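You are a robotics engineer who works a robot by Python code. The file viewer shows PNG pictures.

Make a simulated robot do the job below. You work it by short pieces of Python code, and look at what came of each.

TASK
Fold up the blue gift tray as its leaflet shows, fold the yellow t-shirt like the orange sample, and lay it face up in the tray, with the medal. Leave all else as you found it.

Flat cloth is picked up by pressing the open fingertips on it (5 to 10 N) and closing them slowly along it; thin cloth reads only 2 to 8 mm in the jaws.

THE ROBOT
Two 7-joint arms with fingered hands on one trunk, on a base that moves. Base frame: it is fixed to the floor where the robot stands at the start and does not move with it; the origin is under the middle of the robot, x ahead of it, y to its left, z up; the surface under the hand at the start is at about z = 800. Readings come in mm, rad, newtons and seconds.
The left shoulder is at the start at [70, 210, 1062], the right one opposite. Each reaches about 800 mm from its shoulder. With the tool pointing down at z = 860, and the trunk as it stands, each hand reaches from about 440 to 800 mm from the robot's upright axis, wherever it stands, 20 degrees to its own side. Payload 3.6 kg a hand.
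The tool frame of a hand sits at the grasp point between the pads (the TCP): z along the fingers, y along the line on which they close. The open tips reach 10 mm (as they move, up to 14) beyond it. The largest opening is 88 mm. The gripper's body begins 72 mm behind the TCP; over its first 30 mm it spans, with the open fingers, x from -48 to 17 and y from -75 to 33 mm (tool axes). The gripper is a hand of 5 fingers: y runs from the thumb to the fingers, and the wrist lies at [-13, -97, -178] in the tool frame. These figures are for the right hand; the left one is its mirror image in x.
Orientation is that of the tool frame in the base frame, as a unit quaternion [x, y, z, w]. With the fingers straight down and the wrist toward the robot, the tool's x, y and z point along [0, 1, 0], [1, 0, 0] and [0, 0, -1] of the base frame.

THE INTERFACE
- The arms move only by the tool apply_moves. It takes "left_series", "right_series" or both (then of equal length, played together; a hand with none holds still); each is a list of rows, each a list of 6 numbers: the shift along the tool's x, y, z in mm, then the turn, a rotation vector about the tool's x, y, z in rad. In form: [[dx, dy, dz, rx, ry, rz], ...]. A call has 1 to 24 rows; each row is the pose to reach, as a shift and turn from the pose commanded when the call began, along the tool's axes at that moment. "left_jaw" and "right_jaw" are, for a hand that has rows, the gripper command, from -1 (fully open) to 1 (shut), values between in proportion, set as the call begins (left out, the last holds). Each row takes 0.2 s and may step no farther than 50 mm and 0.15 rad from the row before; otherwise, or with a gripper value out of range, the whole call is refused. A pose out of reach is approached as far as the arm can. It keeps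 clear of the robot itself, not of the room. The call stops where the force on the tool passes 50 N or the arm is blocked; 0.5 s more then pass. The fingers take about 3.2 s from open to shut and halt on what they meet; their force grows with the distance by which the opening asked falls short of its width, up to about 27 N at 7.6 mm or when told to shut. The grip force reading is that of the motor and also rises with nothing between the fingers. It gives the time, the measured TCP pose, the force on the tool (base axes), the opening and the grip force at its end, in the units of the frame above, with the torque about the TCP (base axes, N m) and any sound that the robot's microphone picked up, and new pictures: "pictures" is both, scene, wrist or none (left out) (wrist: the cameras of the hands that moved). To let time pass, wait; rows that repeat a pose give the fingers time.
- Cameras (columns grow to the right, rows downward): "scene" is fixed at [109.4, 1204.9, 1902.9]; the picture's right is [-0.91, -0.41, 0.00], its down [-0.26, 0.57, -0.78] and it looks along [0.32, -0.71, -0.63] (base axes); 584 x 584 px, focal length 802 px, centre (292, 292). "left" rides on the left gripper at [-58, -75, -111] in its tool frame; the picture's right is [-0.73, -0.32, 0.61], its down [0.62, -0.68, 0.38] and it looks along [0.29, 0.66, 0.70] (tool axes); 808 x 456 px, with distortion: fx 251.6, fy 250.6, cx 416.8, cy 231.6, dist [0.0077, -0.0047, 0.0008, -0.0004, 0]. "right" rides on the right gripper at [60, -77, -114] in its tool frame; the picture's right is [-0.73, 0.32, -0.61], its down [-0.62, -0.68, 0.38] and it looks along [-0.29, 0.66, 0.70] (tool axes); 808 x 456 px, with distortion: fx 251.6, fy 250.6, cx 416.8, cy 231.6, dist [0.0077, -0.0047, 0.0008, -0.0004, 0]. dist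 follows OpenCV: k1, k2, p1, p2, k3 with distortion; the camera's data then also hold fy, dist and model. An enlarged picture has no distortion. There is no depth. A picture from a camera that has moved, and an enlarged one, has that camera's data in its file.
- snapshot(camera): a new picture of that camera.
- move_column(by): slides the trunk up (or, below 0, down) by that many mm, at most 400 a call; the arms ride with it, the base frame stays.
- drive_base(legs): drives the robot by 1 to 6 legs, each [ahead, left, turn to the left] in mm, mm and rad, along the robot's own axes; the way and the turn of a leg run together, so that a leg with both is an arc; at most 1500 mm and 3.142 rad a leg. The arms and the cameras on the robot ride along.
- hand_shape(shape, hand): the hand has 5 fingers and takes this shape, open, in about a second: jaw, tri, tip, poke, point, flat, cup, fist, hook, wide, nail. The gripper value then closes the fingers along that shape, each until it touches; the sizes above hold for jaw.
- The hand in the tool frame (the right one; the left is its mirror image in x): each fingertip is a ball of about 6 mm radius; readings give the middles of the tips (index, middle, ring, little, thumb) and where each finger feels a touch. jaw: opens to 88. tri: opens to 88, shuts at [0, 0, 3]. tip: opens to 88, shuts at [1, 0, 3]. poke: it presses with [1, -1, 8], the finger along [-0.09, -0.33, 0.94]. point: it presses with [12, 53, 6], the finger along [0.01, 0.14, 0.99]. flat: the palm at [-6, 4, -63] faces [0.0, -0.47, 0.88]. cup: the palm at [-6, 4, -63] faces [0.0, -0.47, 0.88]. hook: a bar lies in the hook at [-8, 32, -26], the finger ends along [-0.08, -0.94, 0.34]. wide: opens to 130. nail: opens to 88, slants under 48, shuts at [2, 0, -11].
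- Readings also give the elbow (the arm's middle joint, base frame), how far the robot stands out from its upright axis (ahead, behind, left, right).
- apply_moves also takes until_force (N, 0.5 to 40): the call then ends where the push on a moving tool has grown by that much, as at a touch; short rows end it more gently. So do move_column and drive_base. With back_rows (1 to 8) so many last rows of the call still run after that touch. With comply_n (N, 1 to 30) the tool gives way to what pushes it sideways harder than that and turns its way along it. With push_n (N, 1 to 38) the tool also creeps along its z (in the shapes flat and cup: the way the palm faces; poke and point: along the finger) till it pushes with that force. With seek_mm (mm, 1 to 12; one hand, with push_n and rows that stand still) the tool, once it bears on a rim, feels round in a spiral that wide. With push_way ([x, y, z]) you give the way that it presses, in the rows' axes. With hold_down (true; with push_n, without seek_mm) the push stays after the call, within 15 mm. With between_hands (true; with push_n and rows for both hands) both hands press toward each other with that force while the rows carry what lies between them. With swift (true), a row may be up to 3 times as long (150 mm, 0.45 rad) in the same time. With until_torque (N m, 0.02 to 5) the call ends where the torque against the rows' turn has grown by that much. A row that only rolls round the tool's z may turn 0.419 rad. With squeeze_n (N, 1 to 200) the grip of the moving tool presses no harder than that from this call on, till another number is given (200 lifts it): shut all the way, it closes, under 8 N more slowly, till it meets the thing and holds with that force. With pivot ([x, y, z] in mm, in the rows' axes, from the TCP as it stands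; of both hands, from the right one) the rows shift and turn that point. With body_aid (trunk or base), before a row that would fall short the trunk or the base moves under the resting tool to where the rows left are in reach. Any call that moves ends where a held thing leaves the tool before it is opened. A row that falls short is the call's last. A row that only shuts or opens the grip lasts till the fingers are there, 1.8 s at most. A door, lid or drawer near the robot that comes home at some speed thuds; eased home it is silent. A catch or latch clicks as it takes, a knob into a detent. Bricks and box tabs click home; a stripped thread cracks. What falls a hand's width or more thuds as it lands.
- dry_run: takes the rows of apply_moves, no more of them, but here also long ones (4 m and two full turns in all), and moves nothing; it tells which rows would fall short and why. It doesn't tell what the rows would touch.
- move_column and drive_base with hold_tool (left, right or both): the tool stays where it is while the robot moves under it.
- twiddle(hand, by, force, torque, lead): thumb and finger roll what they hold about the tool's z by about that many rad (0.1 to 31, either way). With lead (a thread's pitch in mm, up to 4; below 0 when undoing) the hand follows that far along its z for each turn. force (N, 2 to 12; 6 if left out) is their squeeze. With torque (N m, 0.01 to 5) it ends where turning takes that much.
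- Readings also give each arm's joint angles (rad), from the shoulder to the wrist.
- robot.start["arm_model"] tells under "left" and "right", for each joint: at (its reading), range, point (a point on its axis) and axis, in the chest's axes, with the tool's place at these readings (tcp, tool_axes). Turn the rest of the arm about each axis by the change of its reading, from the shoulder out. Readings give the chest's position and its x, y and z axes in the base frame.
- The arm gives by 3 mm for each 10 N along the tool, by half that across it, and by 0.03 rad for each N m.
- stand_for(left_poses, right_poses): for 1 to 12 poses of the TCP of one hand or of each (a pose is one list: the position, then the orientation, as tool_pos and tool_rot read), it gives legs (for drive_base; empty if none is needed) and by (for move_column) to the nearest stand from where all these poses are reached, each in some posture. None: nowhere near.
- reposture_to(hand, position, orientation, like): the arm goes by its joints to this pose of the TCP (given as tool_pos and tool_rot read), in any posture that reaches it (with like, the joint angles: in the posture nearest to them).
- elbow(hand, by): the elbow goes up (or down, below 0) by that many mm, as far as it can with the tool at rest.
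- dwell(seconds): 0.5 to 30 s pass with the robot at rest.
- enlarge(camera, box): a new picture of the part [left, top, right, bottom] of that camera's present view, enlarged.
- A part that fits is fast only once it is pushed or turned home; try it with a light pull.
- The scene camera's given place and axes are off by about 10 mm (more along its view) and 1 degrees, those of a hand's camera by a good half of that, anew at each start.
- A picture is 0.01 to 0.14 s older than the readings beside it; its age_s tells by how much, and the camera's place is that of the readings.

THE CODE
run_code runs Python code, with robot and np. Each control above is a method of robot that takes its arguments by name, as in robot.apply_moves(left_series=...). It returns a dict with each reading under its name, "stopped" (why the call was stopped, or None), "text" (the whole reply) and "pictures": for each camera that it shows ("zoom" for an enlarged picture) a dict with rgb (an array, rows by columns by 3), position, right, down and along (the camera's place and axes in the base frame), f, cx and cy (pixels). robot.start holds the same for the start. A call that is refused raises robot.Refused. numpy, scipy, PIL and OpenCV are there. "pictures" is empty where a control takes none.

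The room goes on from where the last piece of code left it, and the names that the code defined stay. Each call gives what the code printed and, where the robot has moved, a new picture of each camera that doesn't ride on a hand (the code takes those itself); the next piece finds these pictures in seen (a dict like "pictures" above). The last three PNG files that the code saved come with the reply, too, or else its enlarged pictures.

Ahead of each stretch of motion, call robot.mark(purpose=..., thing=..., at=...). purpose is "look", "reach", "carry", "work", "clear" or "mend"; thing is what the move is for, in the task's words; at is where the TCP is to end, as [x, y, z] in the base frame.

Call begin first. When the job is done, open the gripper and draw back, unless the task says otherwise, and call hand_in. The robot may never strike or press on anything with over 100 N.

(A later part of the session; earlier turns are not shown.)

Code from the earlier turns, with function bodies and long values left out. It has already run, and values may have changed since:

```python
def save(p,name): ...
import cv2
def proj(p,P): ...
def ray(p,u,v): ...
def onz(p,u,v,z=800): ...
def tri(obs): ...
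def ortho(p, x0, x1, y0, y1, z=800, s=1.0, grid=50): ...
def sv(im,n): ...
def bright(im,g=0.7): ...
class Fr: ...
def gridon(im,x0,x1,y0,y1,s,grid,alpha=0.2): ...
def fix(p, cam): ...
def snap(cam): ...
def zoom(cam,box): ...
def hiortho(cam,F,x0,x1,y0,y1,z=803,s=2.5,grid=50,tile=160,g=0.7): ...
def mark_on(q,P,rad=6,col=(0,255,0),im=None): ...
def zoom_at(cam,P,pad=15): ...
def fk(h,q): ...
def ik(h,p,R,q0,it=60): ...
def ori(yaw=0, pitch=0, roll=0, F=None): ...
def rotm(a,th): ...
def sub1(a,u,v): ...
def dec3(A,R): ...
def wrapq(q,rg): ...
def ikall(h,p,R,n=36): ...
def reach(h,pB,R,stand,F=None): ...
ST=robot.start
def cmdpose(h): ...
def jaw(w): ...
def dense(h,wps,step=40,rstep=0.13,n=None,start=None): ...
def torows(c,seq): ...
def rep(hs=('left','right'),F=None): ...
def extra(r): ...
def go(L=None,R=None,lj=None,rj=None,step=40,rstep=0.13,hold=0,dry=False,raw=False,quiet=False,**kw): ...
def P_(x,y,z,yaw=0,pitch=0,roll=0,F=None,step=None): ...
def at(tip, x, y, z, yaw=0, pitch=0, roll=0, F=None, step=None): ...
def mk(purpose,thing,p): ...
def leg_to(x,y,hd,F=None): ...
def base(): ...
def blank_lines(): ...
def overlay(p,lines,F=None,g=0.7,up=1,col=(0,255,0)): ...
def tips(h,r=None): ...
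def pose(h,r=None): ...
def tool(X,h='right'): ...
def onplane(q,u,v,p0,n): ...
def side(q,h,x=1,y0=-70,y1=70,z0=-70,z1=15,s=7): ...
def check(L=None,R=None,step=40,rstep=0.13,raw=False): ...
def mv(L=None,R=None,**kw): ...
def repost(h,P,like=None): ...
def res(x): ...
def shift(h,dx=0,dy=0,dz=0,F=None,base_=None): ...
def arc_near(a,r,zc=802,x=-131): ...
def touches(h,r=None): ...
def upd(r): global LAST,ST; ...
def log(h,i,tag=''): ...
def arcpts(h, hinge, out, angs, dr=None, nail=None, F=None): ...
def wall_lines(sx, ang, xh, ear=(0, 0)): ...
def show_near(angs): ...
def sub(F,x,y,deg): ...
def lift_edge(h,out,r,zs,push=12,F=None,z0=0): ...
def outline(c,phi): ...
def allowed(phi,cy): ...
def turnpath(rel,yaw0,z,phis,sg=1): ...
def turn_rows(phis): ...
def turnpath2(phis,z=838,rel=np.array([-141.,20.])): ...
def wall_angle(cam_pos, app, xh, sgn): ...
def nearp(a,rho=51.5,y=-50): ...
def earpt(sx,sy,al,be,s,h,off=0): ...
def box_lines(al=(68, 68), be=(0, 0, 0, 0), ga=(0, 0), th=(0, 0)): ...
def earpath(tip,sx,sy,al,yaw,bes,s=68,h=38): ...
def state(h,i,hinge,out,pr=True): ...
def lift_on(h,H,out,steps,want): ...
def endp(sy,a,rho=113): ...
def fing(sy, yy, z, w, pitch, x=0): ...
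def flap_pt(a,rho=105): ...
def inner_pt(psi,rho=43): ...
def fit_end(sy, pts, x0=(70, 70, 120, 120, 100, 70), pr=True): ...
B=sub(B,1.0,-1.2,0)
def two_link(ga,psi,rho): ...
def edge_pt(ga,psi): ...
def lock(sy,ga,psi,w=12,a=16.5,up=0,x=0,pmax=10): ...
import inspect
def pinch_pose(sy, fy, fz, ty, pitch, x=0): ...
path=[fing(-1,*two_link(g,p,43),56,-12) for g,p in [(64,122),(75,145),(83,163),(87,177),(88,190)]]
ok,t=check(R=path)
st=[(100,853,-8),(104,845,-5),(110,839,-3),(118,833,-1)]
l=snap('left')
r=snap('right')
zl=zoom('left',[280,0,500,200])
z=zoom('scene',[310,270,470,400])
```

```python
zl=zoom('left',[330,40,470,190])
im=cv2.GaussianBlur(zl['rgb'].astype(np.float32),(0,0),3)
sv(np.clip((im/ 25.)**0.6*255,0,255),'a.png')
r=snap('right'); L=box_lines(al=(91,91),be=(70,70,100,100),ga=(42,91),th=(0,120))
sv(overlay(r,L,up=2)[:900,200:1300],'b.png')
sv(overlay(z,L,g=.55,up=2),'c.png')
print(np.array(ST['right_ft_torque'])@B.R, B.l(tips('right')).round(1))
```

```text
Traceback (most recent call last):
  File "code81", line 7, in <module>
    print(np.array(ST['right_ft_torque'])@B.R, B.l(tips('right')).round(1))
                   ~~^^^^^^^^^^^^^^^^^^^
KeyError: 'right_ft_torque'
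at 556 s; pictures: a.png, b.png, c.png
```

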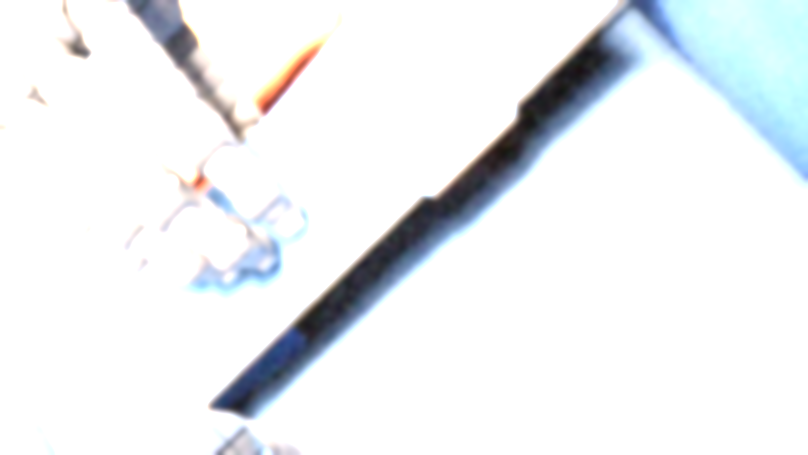

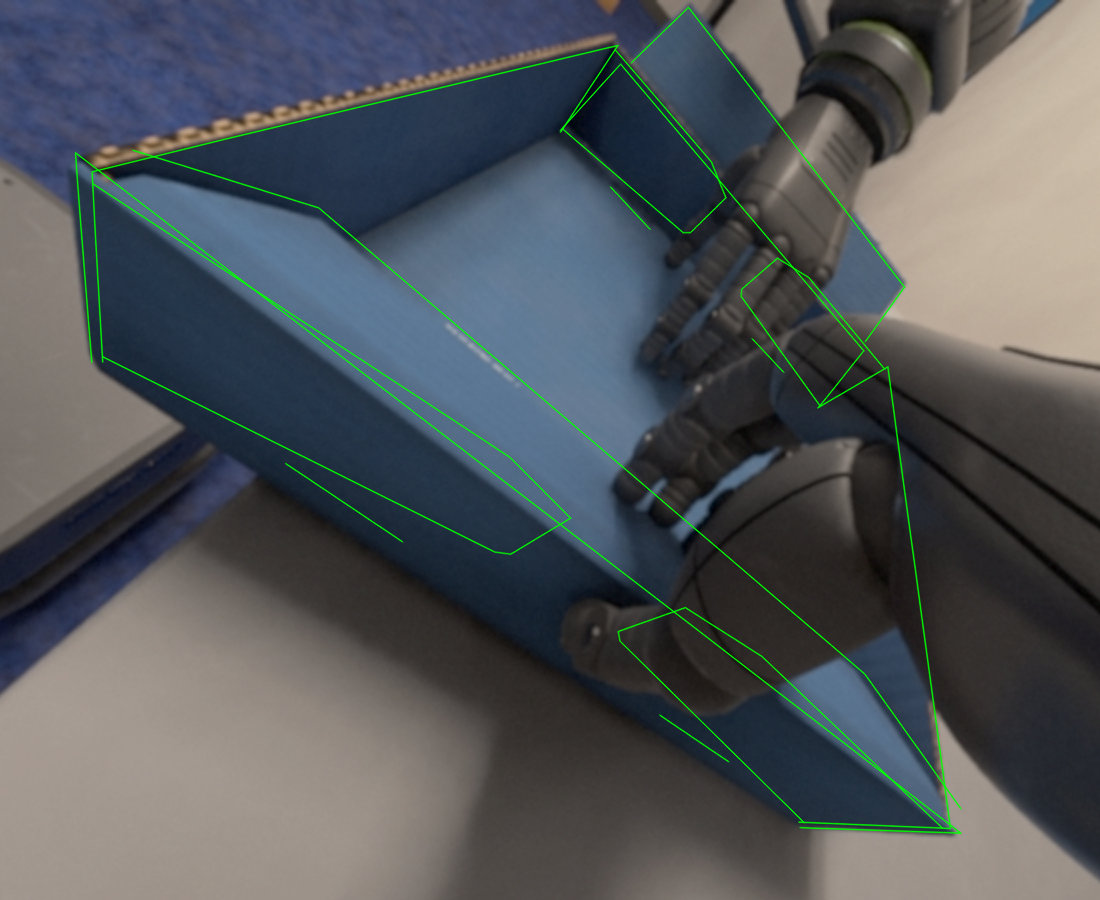

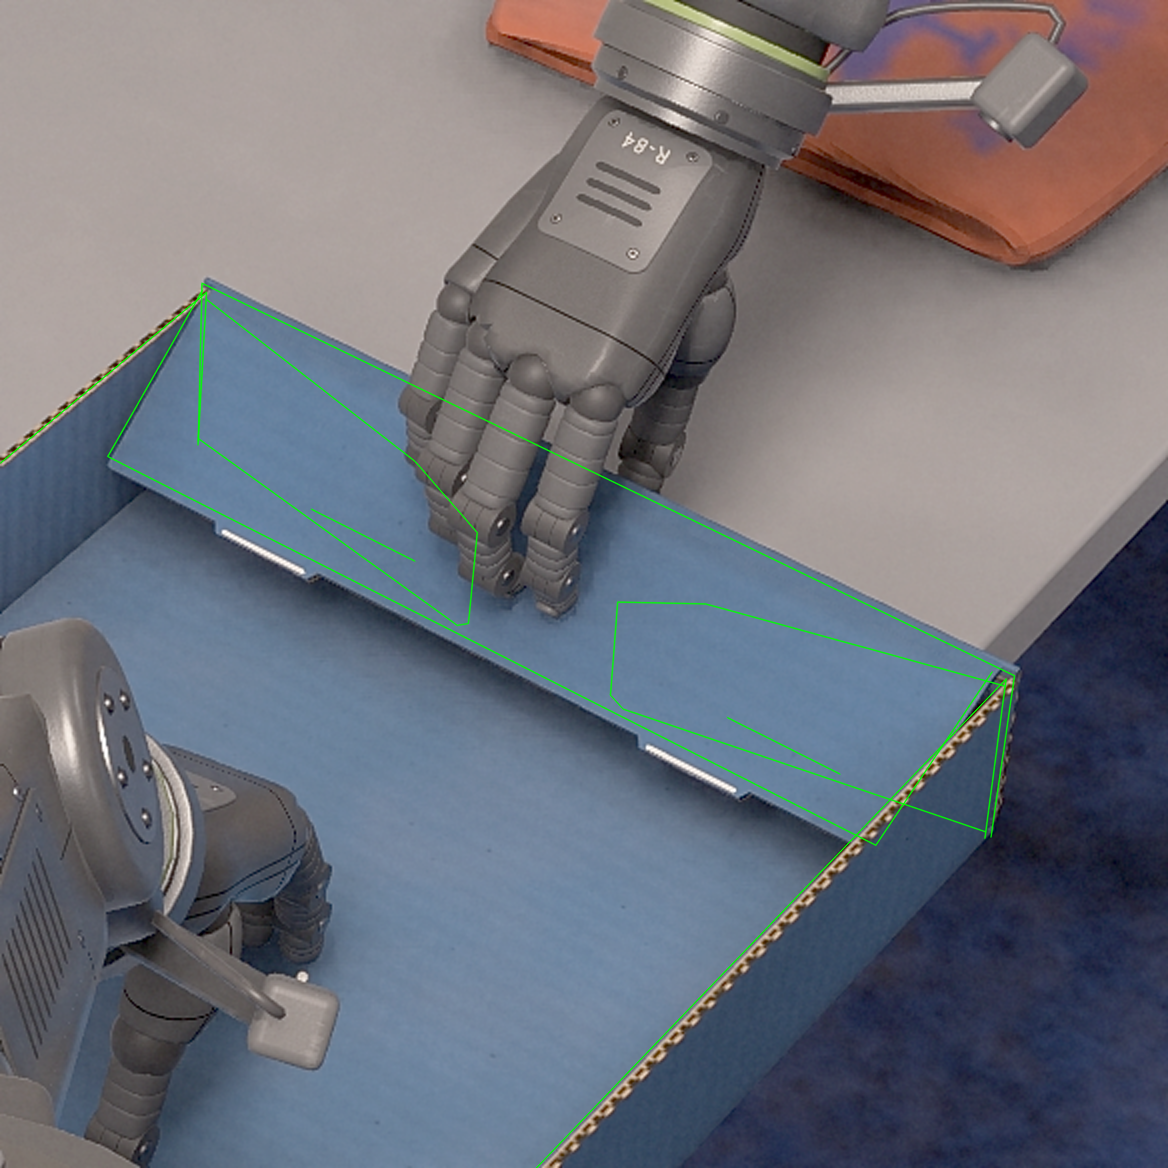

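```python
mk('work','right end wall of the blue gift tray',P_(-9,-139,830,90,0))
def stepR(fy,fz,w,pt,setjaw=True,h='right',sy=-1,step=5,x=0,**kw):
    k={'R' if h=='right' else 'L':[fing(sy,fy,fz,w,pt,x)]}
    if setjaw: k['rj' if h=='right' else 'lj']=jaw(w)
    r=go(step=step,quiet=True,**k,**kw)
    T=B.l(tips(h));print((fy,fz,w),'mid',T[1].round(1),'th',T[4].round(1),'w',ST[h+'_grip_width'],'g',ST[h+'_grip_force'],'F',(np.array(ST[h+'_ft_force'])@B.R).round(1),r['stopped'],[l for l in r['text'].split('\n') if 'sound' in l.lower() or 'click' in l.lower()])
    return r
stepR(102,850,34,-4)
stepR(113,849,34,-4,setjaw=False,step=4)
z=zoom('scene',[310,270,470,400]);sv(overlay(z,box_lines(al=(90,90),be=(70,70,100,100),ga=(42,79),th=(0,130)),g=.55,up=2),'a.png')
zl=zoom('left',[330,40,470,190]);im=cv2.GaussianBlur(zl['rgb'].astype(np.float32),(0,0),2)
sv(np.clip((im/ 60.)**0.6*255,0,255),'b.png')
```

```text
(102, 850, 34) mid [   0.2 -101.7  847.6] th [  -8.9 -148.3  847. ] w 34.0 g 2.7 F [-0.8  1.4  6.8] None []
  > left_touch: [-, [7.0, 53.8, 9.0], -, -, [-4.0, -53.2, 6.2]]
  > right_touch: [[4.7, 19.5, 6.5], [-9.0, 24.6, 10.8], -, -, -]
  > right joints allow a turn about the tool's z of: [3.491, -0.873]
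  > stopped in row 3 (right hand): the held thing left the tool; the commanded pose is now the measured one
STOPPED stopped in row 3 (right hand): the held thing left the tool; the commanded pose is now the measured one
(113, 849, 34) mid [   0.2 -108.1  849.5] th [  -9.9 -157.   847.2] w 34.7 g 0.0 F [1.3 5.2 2.4] stopped in row 3 (right hand): the held thing left the tool; the commanded pose is now the measured one []
at 562 s; pictures: scene, a.png, b.png
```

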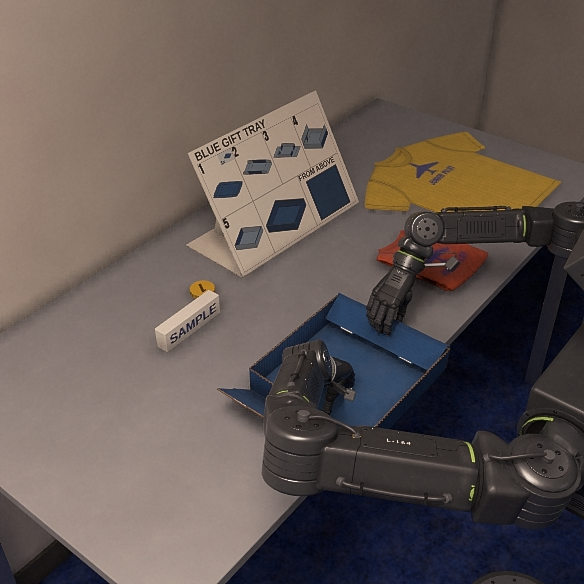

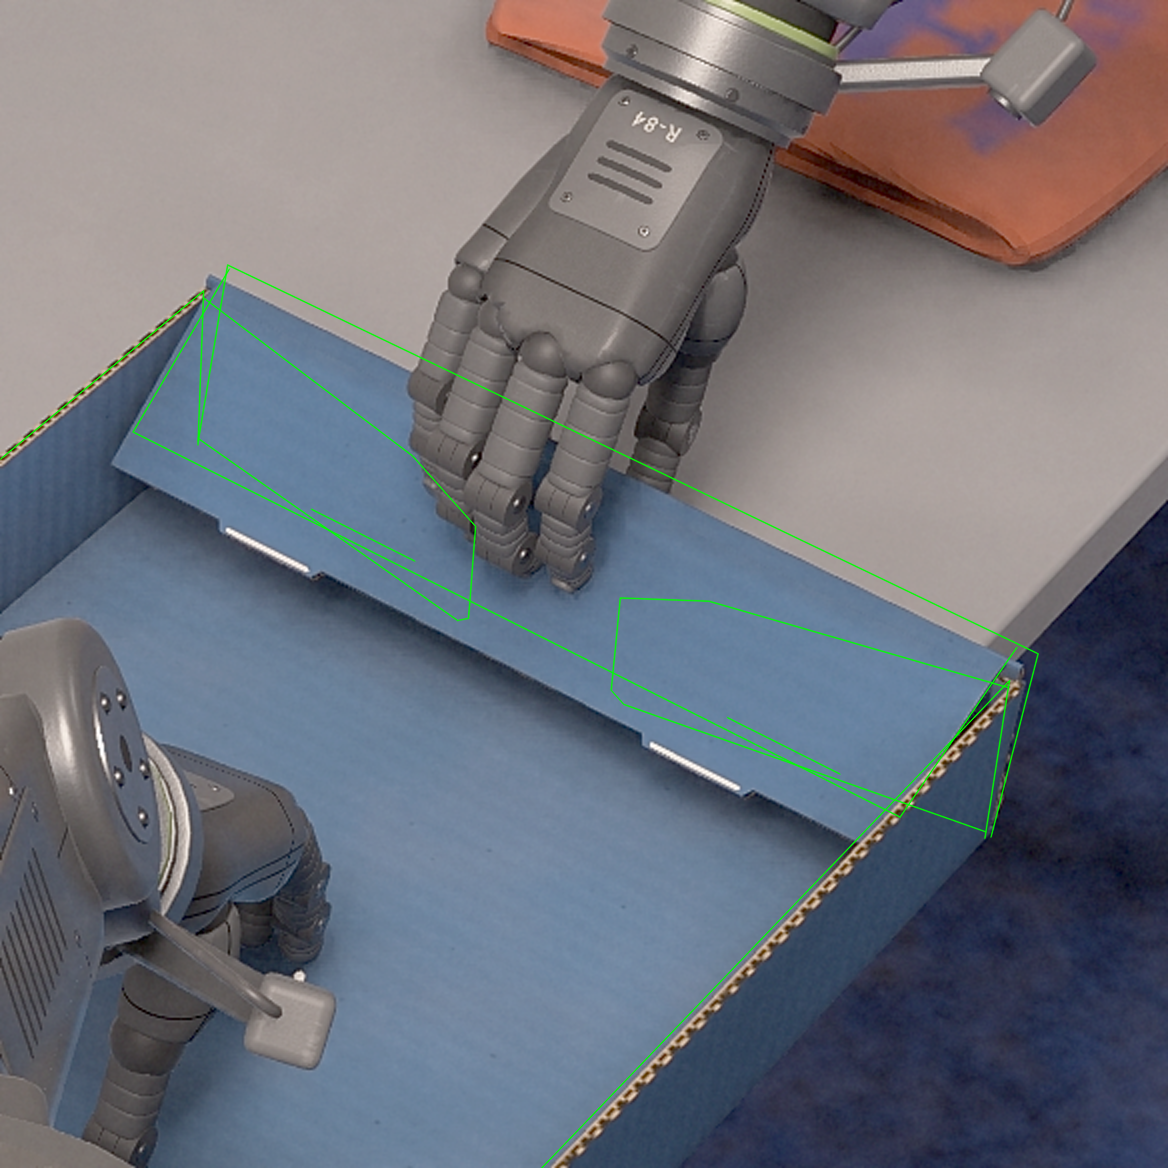

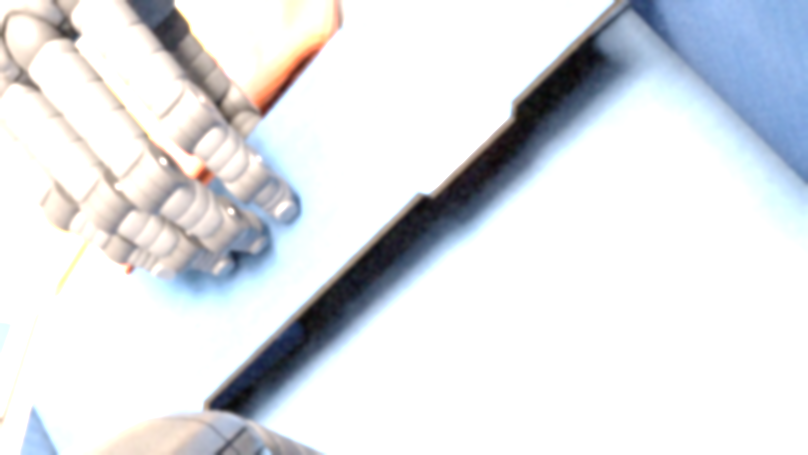

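```python
stepR(114,847,34.5,-4,setjaw=False,step=3)
stepR(119,847,34.5,-4,setjaw=False,step=3)
z=zoom('scene',[310,270,470,400]);sv(overlay(z,box_lines(al=(90,90),be=(70,70,100,100),ga=(42,80),th=(0,132)),g=.55,up=2),'a.png')
zl=zoom('left',[330,40,470,190]);im=cv2.GaussianBlur(zl['rgb'].astype(np.float32),(0,0),2)
sv(np.clip((im/ 60.)**0.6*255,0,255),'b.png')
```

```text
(114, 847, 34.5) mid [  -0.8 -112.1  849.2] th [ -10.  -159.8  845.8] w 35.4 g 0.0 F [0.5 5.8 4.9] None []
(119, 847, 34.5) mid [   0.5 -113.7  846.4] th [ -10.1 -164.5  844.6] w 35.4 g 0.1 F [0.9 9.5 3.8] None []
at 568 s; pictures: scene, a.png, b.png
```

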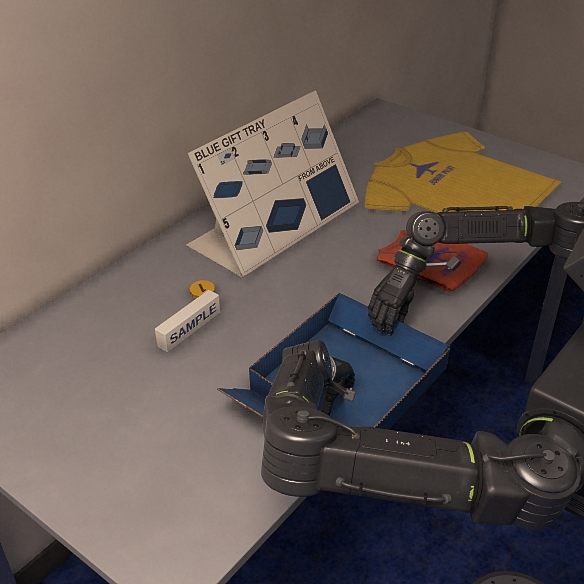

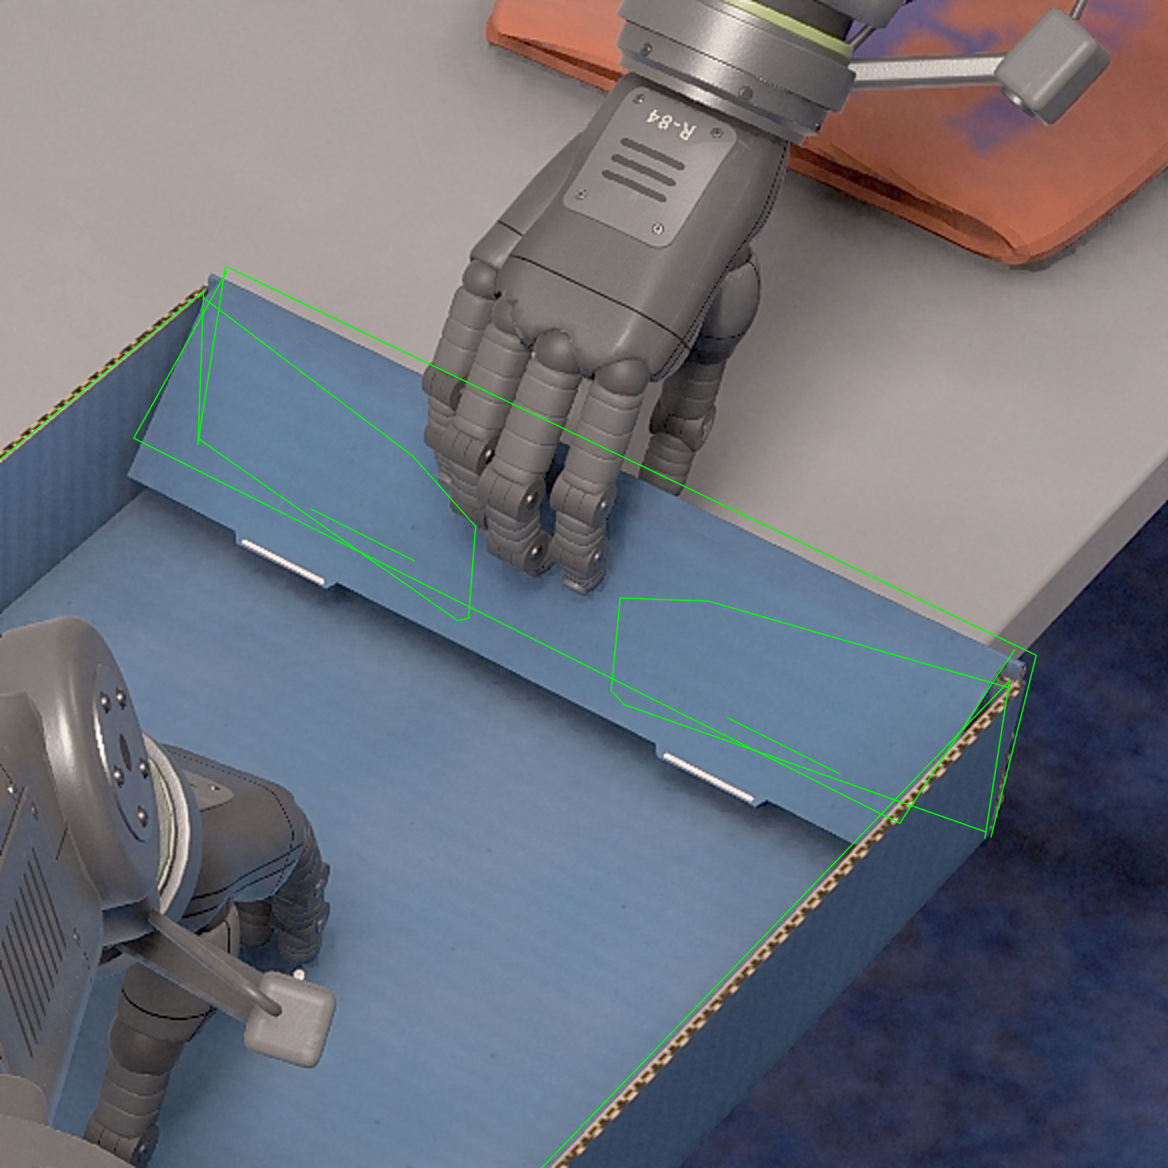

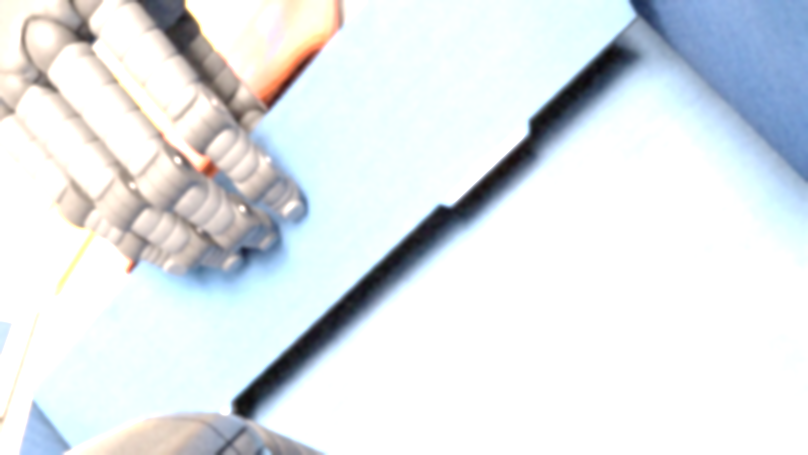

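```python
stepR(119,839,23,-2,step=3)
if np.linalg.norm(ST['right_ft_force'])<18:
    stepR(124,833,14,0,step=3)
z=zoom('scene',[310,270,470,400]);sv(overlay(z,box_lines(al=(90,90),be=(70,70,92,92),ga=(42,88),th=(0,168)),g=.55,up=2),'a.png')
zl=zoom('left',[300,10,500,200]);sv(bright(zl['rgb'],.55),'b.png')
```

```text
(119, 839, 23) mid [   0.1 -114.9  840.7] th [  -8.6 -153.2  841.3] w 29.2 g 4.9 F [0.5 4.  7. ] None []
(124, 833, 14) mid [  -0.4 -114.6  834.5] th [  -8.8 -152.2  836.6] w 29.2 g 4.7 F [1.1 4.3 6.2] None []
at 575 s; pictures: scene, a.png, b.png
```

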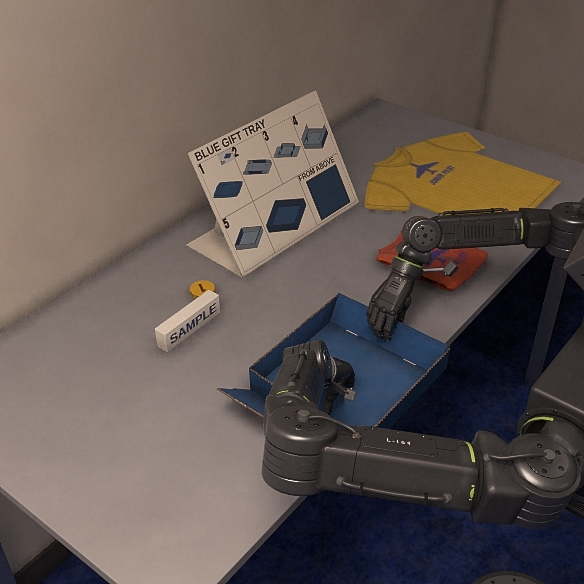

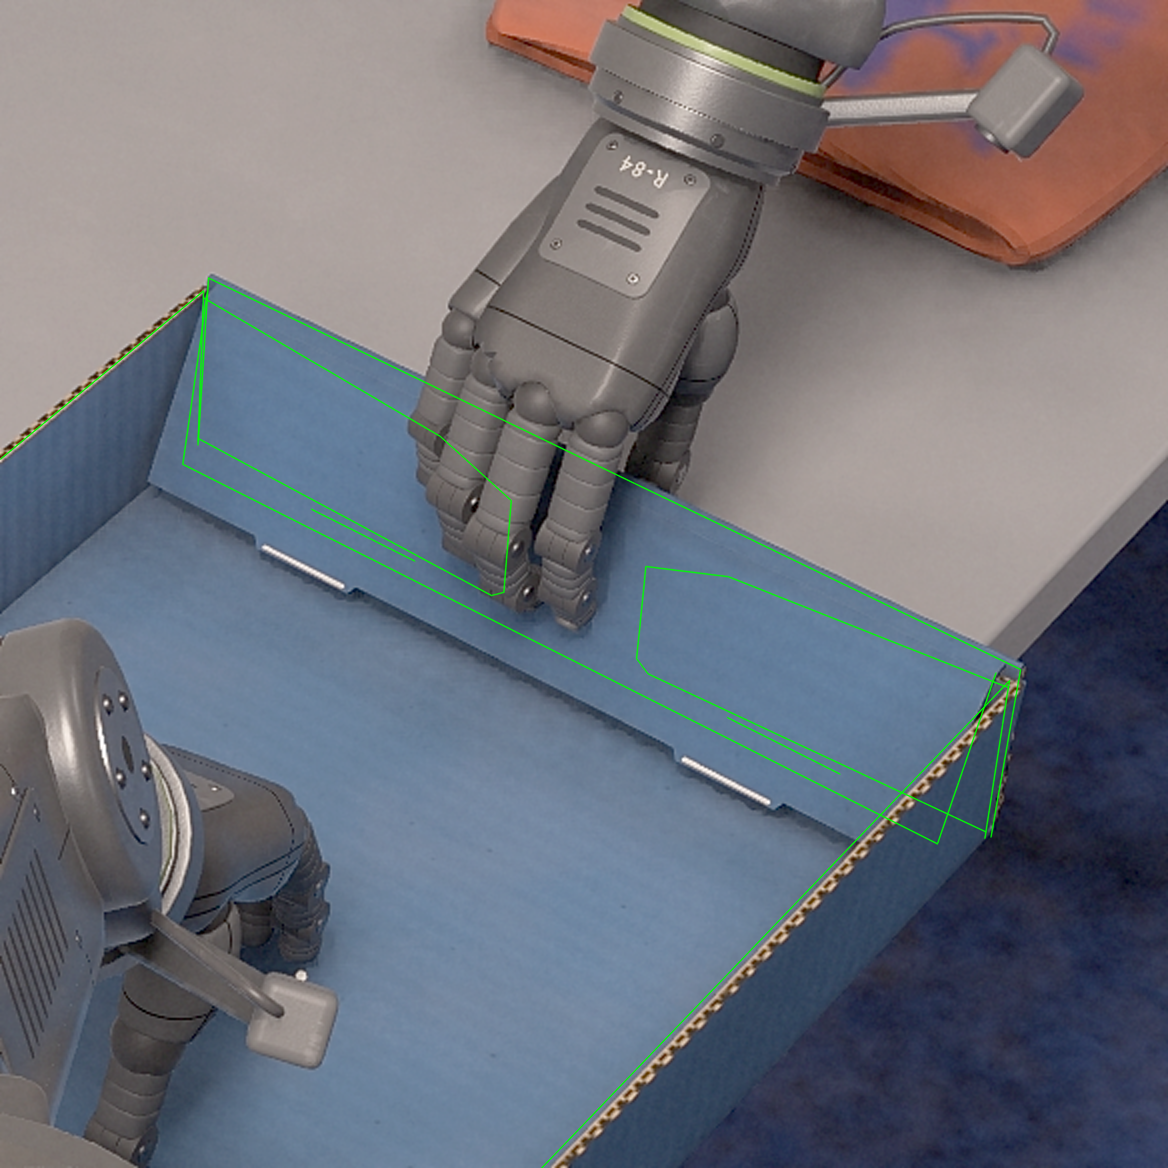

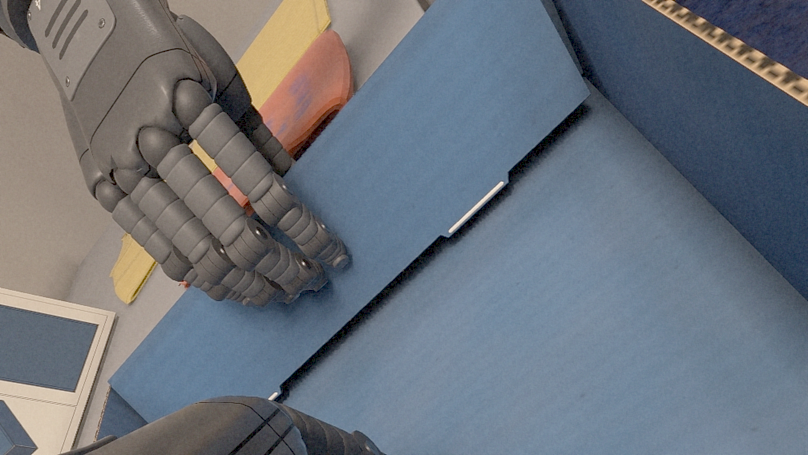

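```python
def st(h,r,tag=''):
    T=B.l(tips(h));print(tag,'mid',T[1].round(1),'th',T[4].round(1),'w',ST[h+'_grip_width'],'g',ST[h+'_grip_force'],'F',(np.array(ST[h+'_ft_force'])@B.R).round(1),r['stopped'],[l for l in r['text'].split('\n') if any(k in l.lower() for k in ('sound','click','hear','microph'))])
r=go(R=[P_(-9,-138.5,832,90,0)],rj=1,squeeze_n=200,step=2,hold=4,quiet=True);st('right',r)
print(r['text'])
z=zoom('scene',[310,270,470,400]);sv(overlay(z,box_lines(al=(90,90),be=(70,70,92,92),ga=(42,90),th=(0,180)),g=.55,up=2),'a.png')
zl=zoom('left',[300,10,500,200]);sv(bright(zl['rgb'],.55),'b.png')
```

```text
mid [  -0.9 -115.8  829.3] th [  -9.2 -153.4  831.7] w 28.6 g 4.8 F [1.9 4.4 4.4] None []
time_s: 578.3
left_tool_pos: [454.4, 220.6, 810.5]
left_tool_rot: [0.999, -0.043, 0.003, 0.014]
left_ft_force: [0.2, 0.8, 27.0]
left_mean force: [0.12, 0.71, 27.07]
left_still pressing with: 26
left_moment: [-0.8, 0.08, -0.08]
left_grip_width: 75.5
left_grip_force: 0.0
left_shape: jaw
left_fingertips: [[-5.8, 49.4, 1.4], [9.3, 50.7, 3.4], [23.2, 51.3, 0.3], [36.1, 48.3, -16.2], [-1.6, -48.2, 0.4]]
left_touch: [-, [6.3, 53.3, 8.3], -, -, [-3.2, -52.9, 6.1]]
left_joint angles: [1.723, 0.661, -2.025, 1.758, 1.998, -0.581, -0.581]
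left_elbow: [380.0, 577.0, 1090.0]
right_tool_pos: [413.6, 22.4, 832.7]
right_tool_rot: [0.13, 0.992, -0.002, -0.002]
right_ft_force: [3.0, 3.8, 4.4]
right_mean force: [2.56, 3.63, 5.08]
right_moment: [0.15, 0.07, 0.08]
right_grip_width: 28.6
right_grip_force: 4.8
right_shape: jaw
right_fingertips: [[5.0, 22.0, 3.8], [-8.4, 22.0, 3.3], [-23.4, 20.7, -0.2], [-35.7, 18.8, -10.4], [0.0, -15.6, 1.1]]
right_touch: [[5.5, 17.8, 5.1], [-9.1, 18.2, 4.5], [-23.3, 16.4, 1.6], -, -]
right_joint angles: [1.363, 0.857, -1.443, 1.621, 1.939, -1.133, -0.939]
right_elbow: [131.0, -186.0, 1021.0]
right joints allow a turn about the tool's z of: [3.316, -0.873]
trunk travel left (down, up): [-599.0, 341.0]
robot x, y, heading: [-34.7, 298.1, -0.268]
stands out: [570.0, 270.0, 450.0, 490.0]
chest position: [-35.3, 299.3, 1063.6]
chest axes: [[0.9644, -0.2644, 0.0006], [0.2644, 0.9644, -0.0004], [-0.0004, 0.0005, 1.0]]
at 581 s; pictures: scene, a.png, b.png
```

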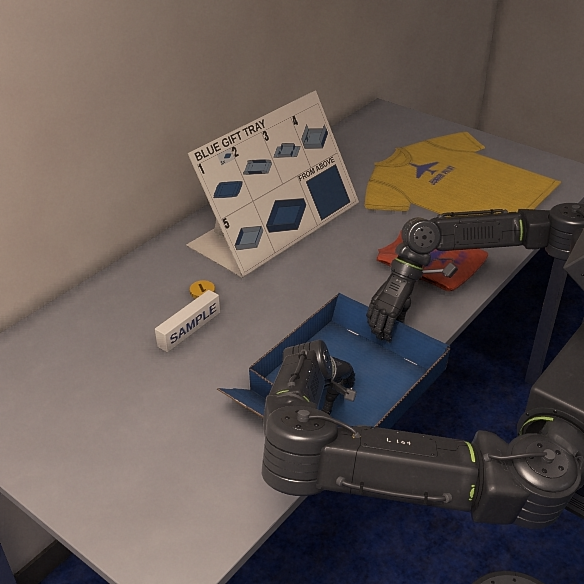

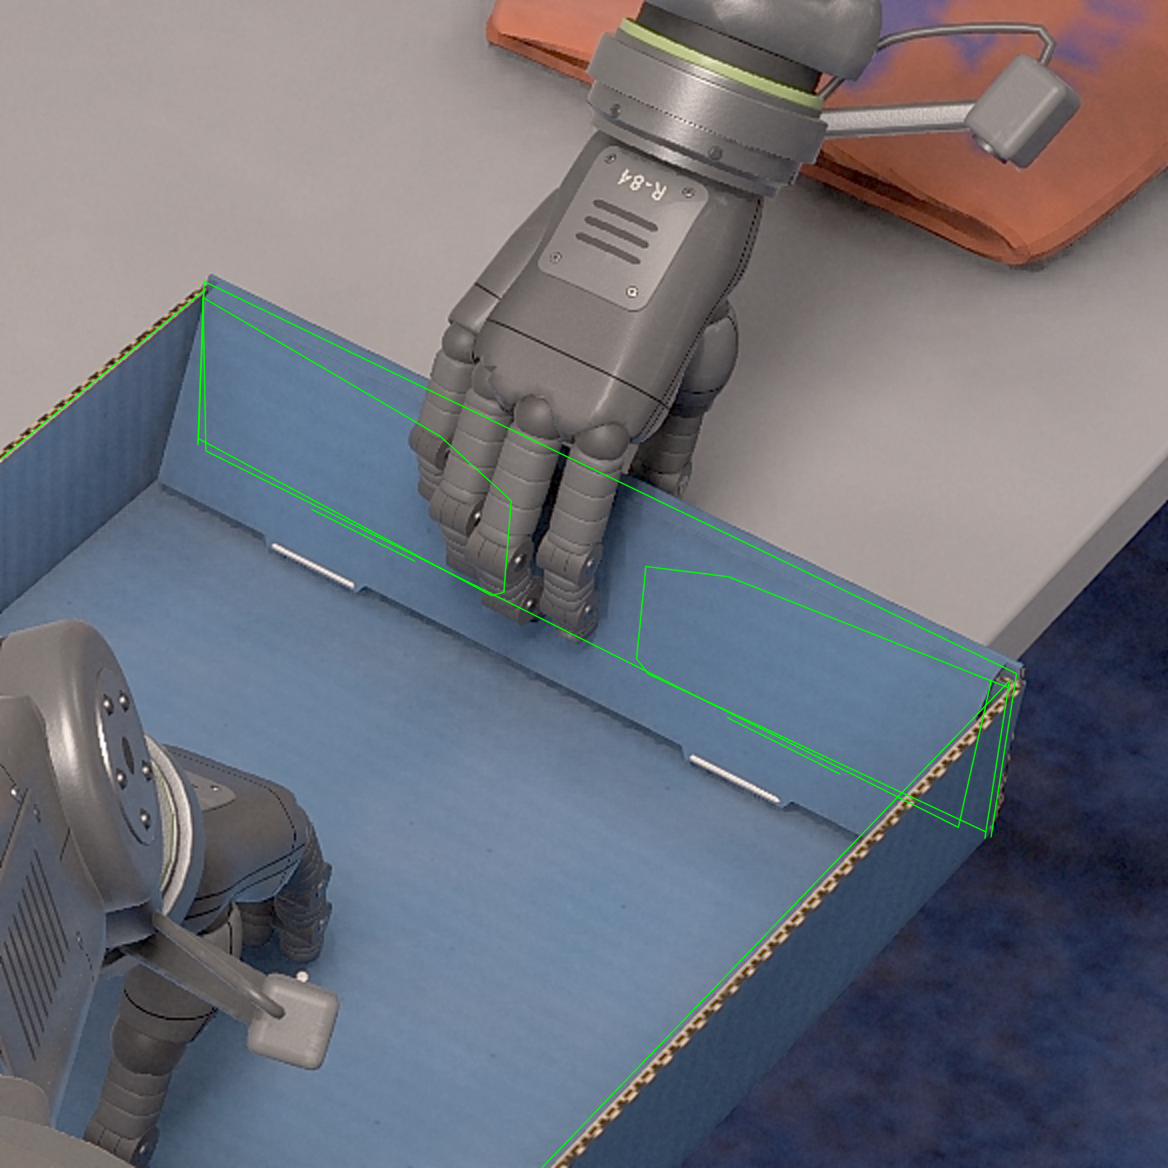

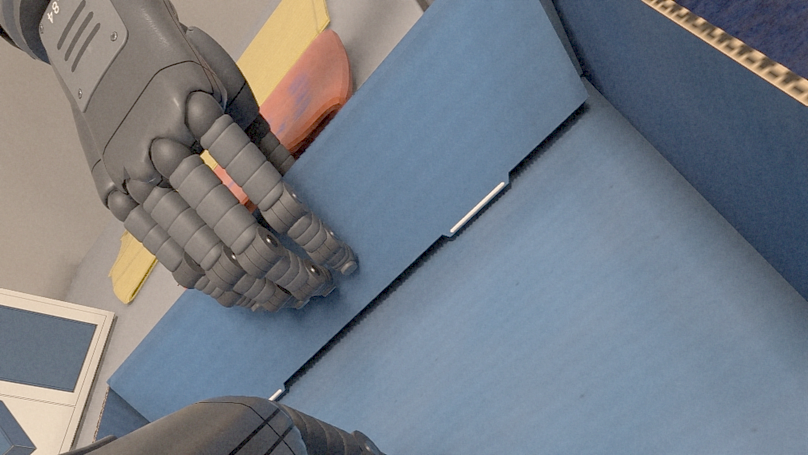

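```python
r=go(R=[fing(-1,125,825,31,0)],rj=jaw(31),step=3,quiet=True);st('right',r)
if np.linalg.norm(ST['right_ft_force'])<16:
    r=go(R=[fing(-1,132,824,31,0)],step=2,quiet=True);st('right',r)
z=zoom('scene',[310,270,470,400]);sv(overlay(z,box_lines(al=(90,90),be=(70,70,92,92),ga=(42,90),th=(0,180)),g=.55,up=2),'a.png')
zl=zoom('left',[300,10,500,200]);sv(bright(zl['rgb'],.55),'b.png');rep()
```

```text
mid [  -0.1 -119.1  827.3] th [  -9.7 -165.3  828.2] w 32.6 g 0.1 F [-0.1 10.2  7. ] None []
 mid [   0.4 -123.7  828.2] th [  -9.3 -169.4  827.7] w 32.0 g 0.0 F [ 1.1 21.5 10.2] None []
L tcp [-21.4  64.  810.6] y [ 0.17 -0.98  0.02] z [ 0.01 -0.02 -1.  ] F [-0.1 -6.2 26.2] w 74.8 g 0.0 q [ 1.73  0.65 -2.03  1.75  2.   -0.59 -0.57]
R tcp [  -8.7 -147.8  830.4] y [-0.01  1.    0.01] z [ 0.    0.01 -1.  ] F [ 1.1 21.5 10.2] w 32.0 g 0.0 q [ 1.34  0.88 -1.43  1.61  1.96 -1.14 -0.99]
at 588 s; pictures: scene, a.png, b.png
```

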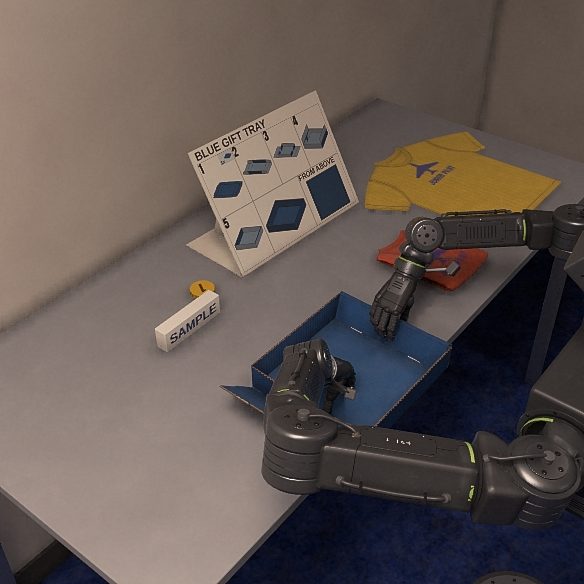

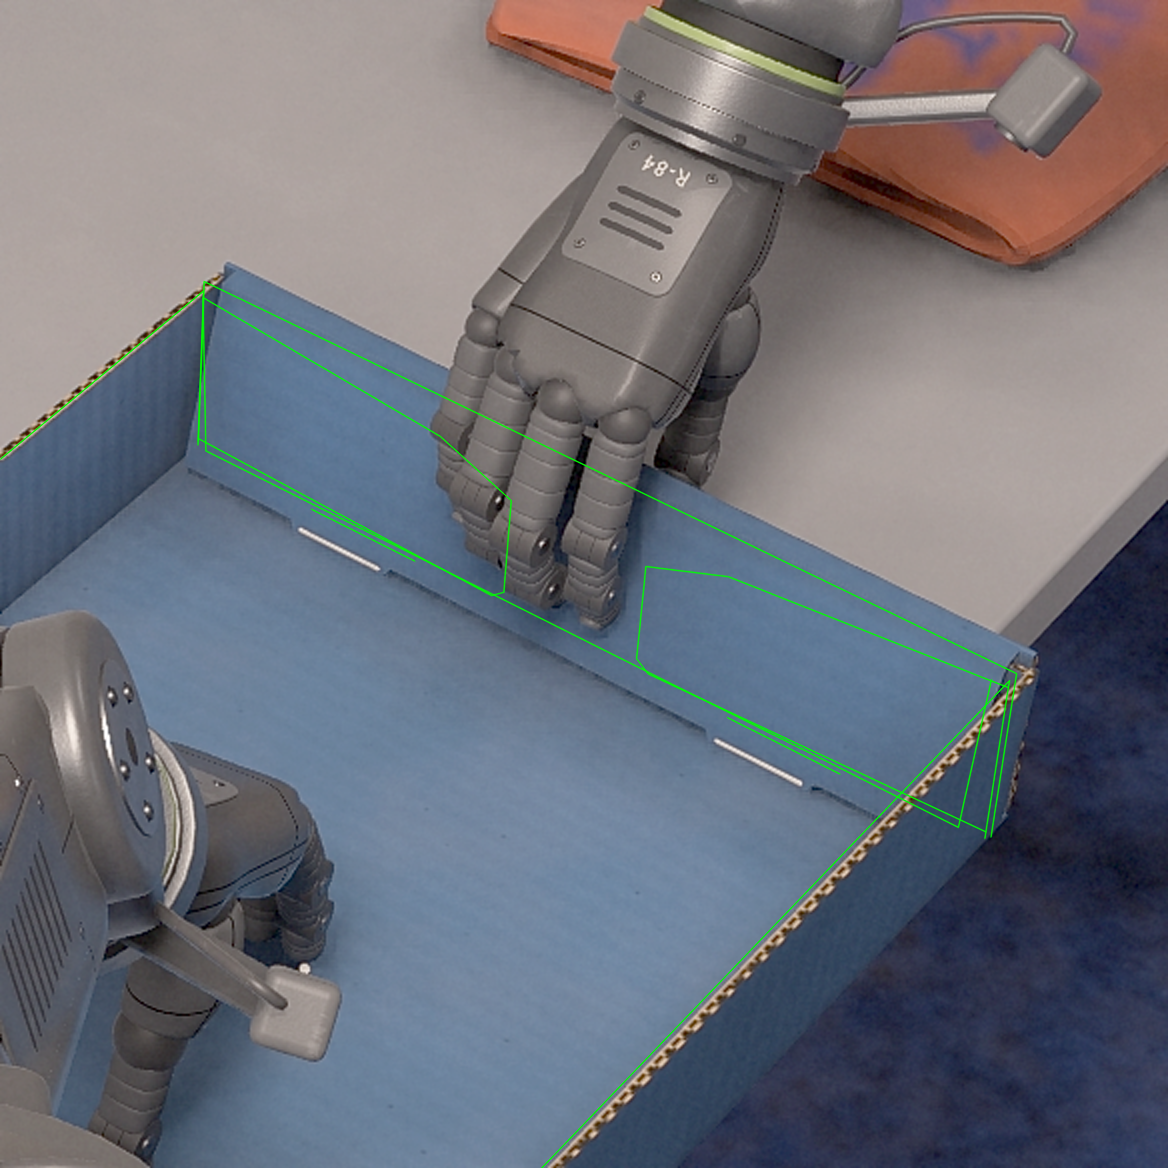

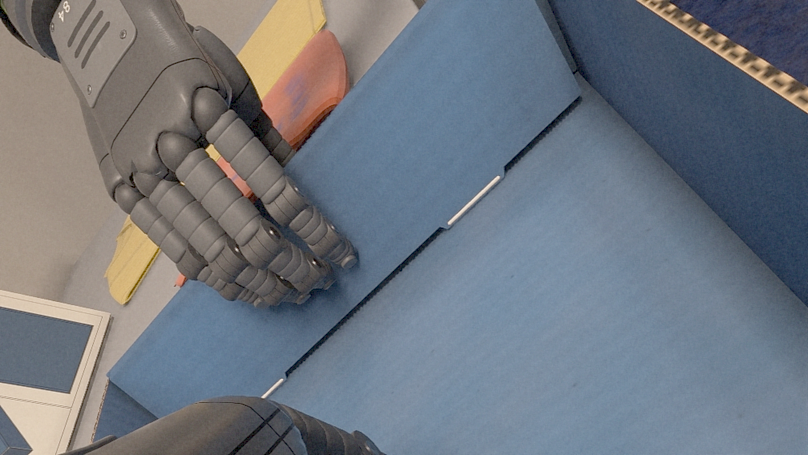

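```python
z1=zoom('scene',[400,325,470,395]);sv(bright(z1['rgb'],.55),'a.png')
z2=zoom('scene',[315,280,385,350]);sv(bright(z2['rgb'],.55),'b.png')
zr=zoom('right',[40,0,400,300]);sv(bright(zr['rgb'],.55),'c.png')
```

```text
at 592 s; pictures: a.png, b.png, c.png
```

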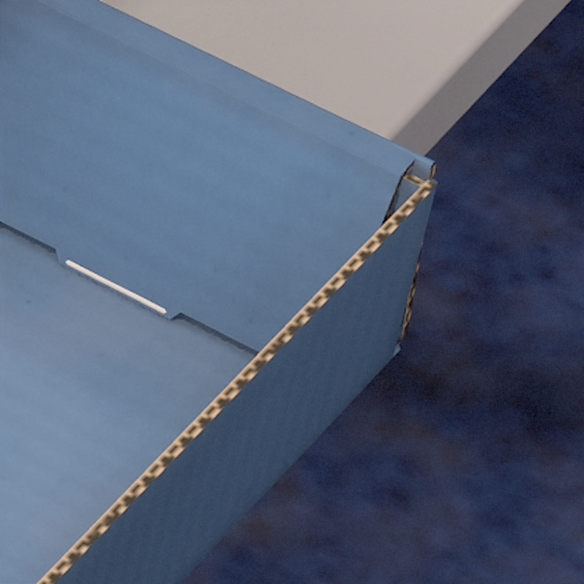

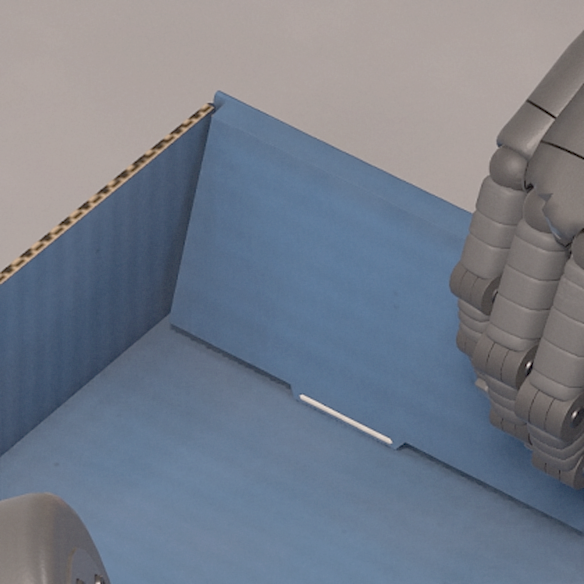

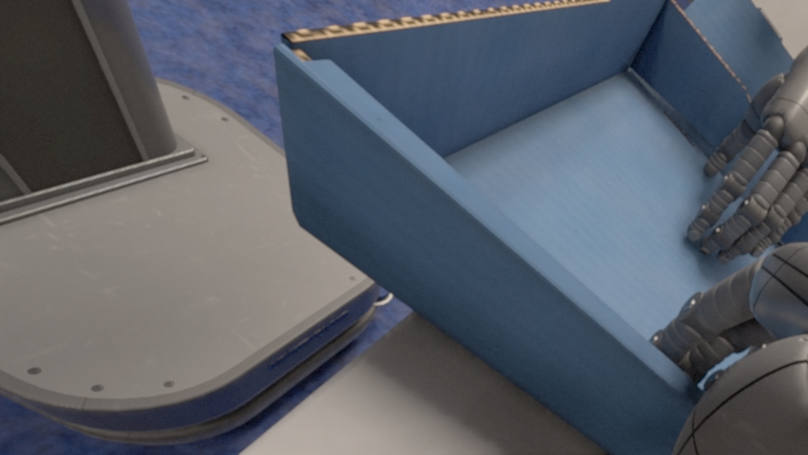

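```python
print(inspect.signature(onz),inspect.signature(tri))
for p,u,v,zz,n in [(z1,60,266,802.6,'near tab a'),(z1,172,319,802.6,'near tab b'),(z2,297,398,802.6,'far tab a'),(z2,395,449,802.6,'far tab b'),(z1,398,354,800.5,'near bottom corner'),(z1,429,183,858.7,'near wall top end'),(z2,211,105,858.7,'far wall top end'),(z1,434,160,862,'outer top near'),(z2,218,91,862,'outer top far'),(z1,414,160,862,'strip root near'),(z1,402,176,861.5,'strip end near'),(z2,171,324,805.5,'inner corner far')]:
    print(n,B.l(onz(p,u,v,zz)).round(1))
print(B.l(tri([(z1,402,176),(zr,331,60)])[0] if isinstance(tri([(z1,402,176),(zr,331,60)]),tuple) else tri([(z1,402,176),(zr,331,60)])))
for a,b,n in [((414,161),(303,63),'strip root'),((429,183),(287,39),'wall top end'),((435,161),(277,46),'outer top')]:
    t=tri([(z1,*a),(zr,*b)]);print(n,B.l(t[0] if isinstance(t,tuple) else t).round(1))
l=snap('left');sv(overlay(l,box_lines(al=(90,90),be=(70,70,92,92),ga=(42,90),th=(0,180)),up=2),'a.png')
```

```text
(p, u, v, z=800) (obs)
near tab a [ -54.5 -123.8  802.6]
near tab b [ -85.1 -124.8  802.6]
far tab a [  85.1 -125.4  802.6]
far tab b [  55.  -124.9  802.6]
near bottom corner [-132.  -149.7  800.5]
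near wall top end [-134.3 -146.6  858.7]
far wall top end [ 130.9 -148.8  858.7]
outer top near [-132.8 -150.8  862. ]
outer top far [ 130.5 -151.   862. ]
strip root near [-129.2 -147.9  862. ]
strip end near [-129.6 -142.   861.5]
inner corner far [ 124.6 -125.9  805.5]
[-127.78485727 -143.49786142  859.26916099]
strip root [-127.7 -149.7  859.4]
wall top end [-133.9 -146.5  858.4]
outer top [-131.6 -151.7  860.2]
at 594 s; pictures: a.png
```

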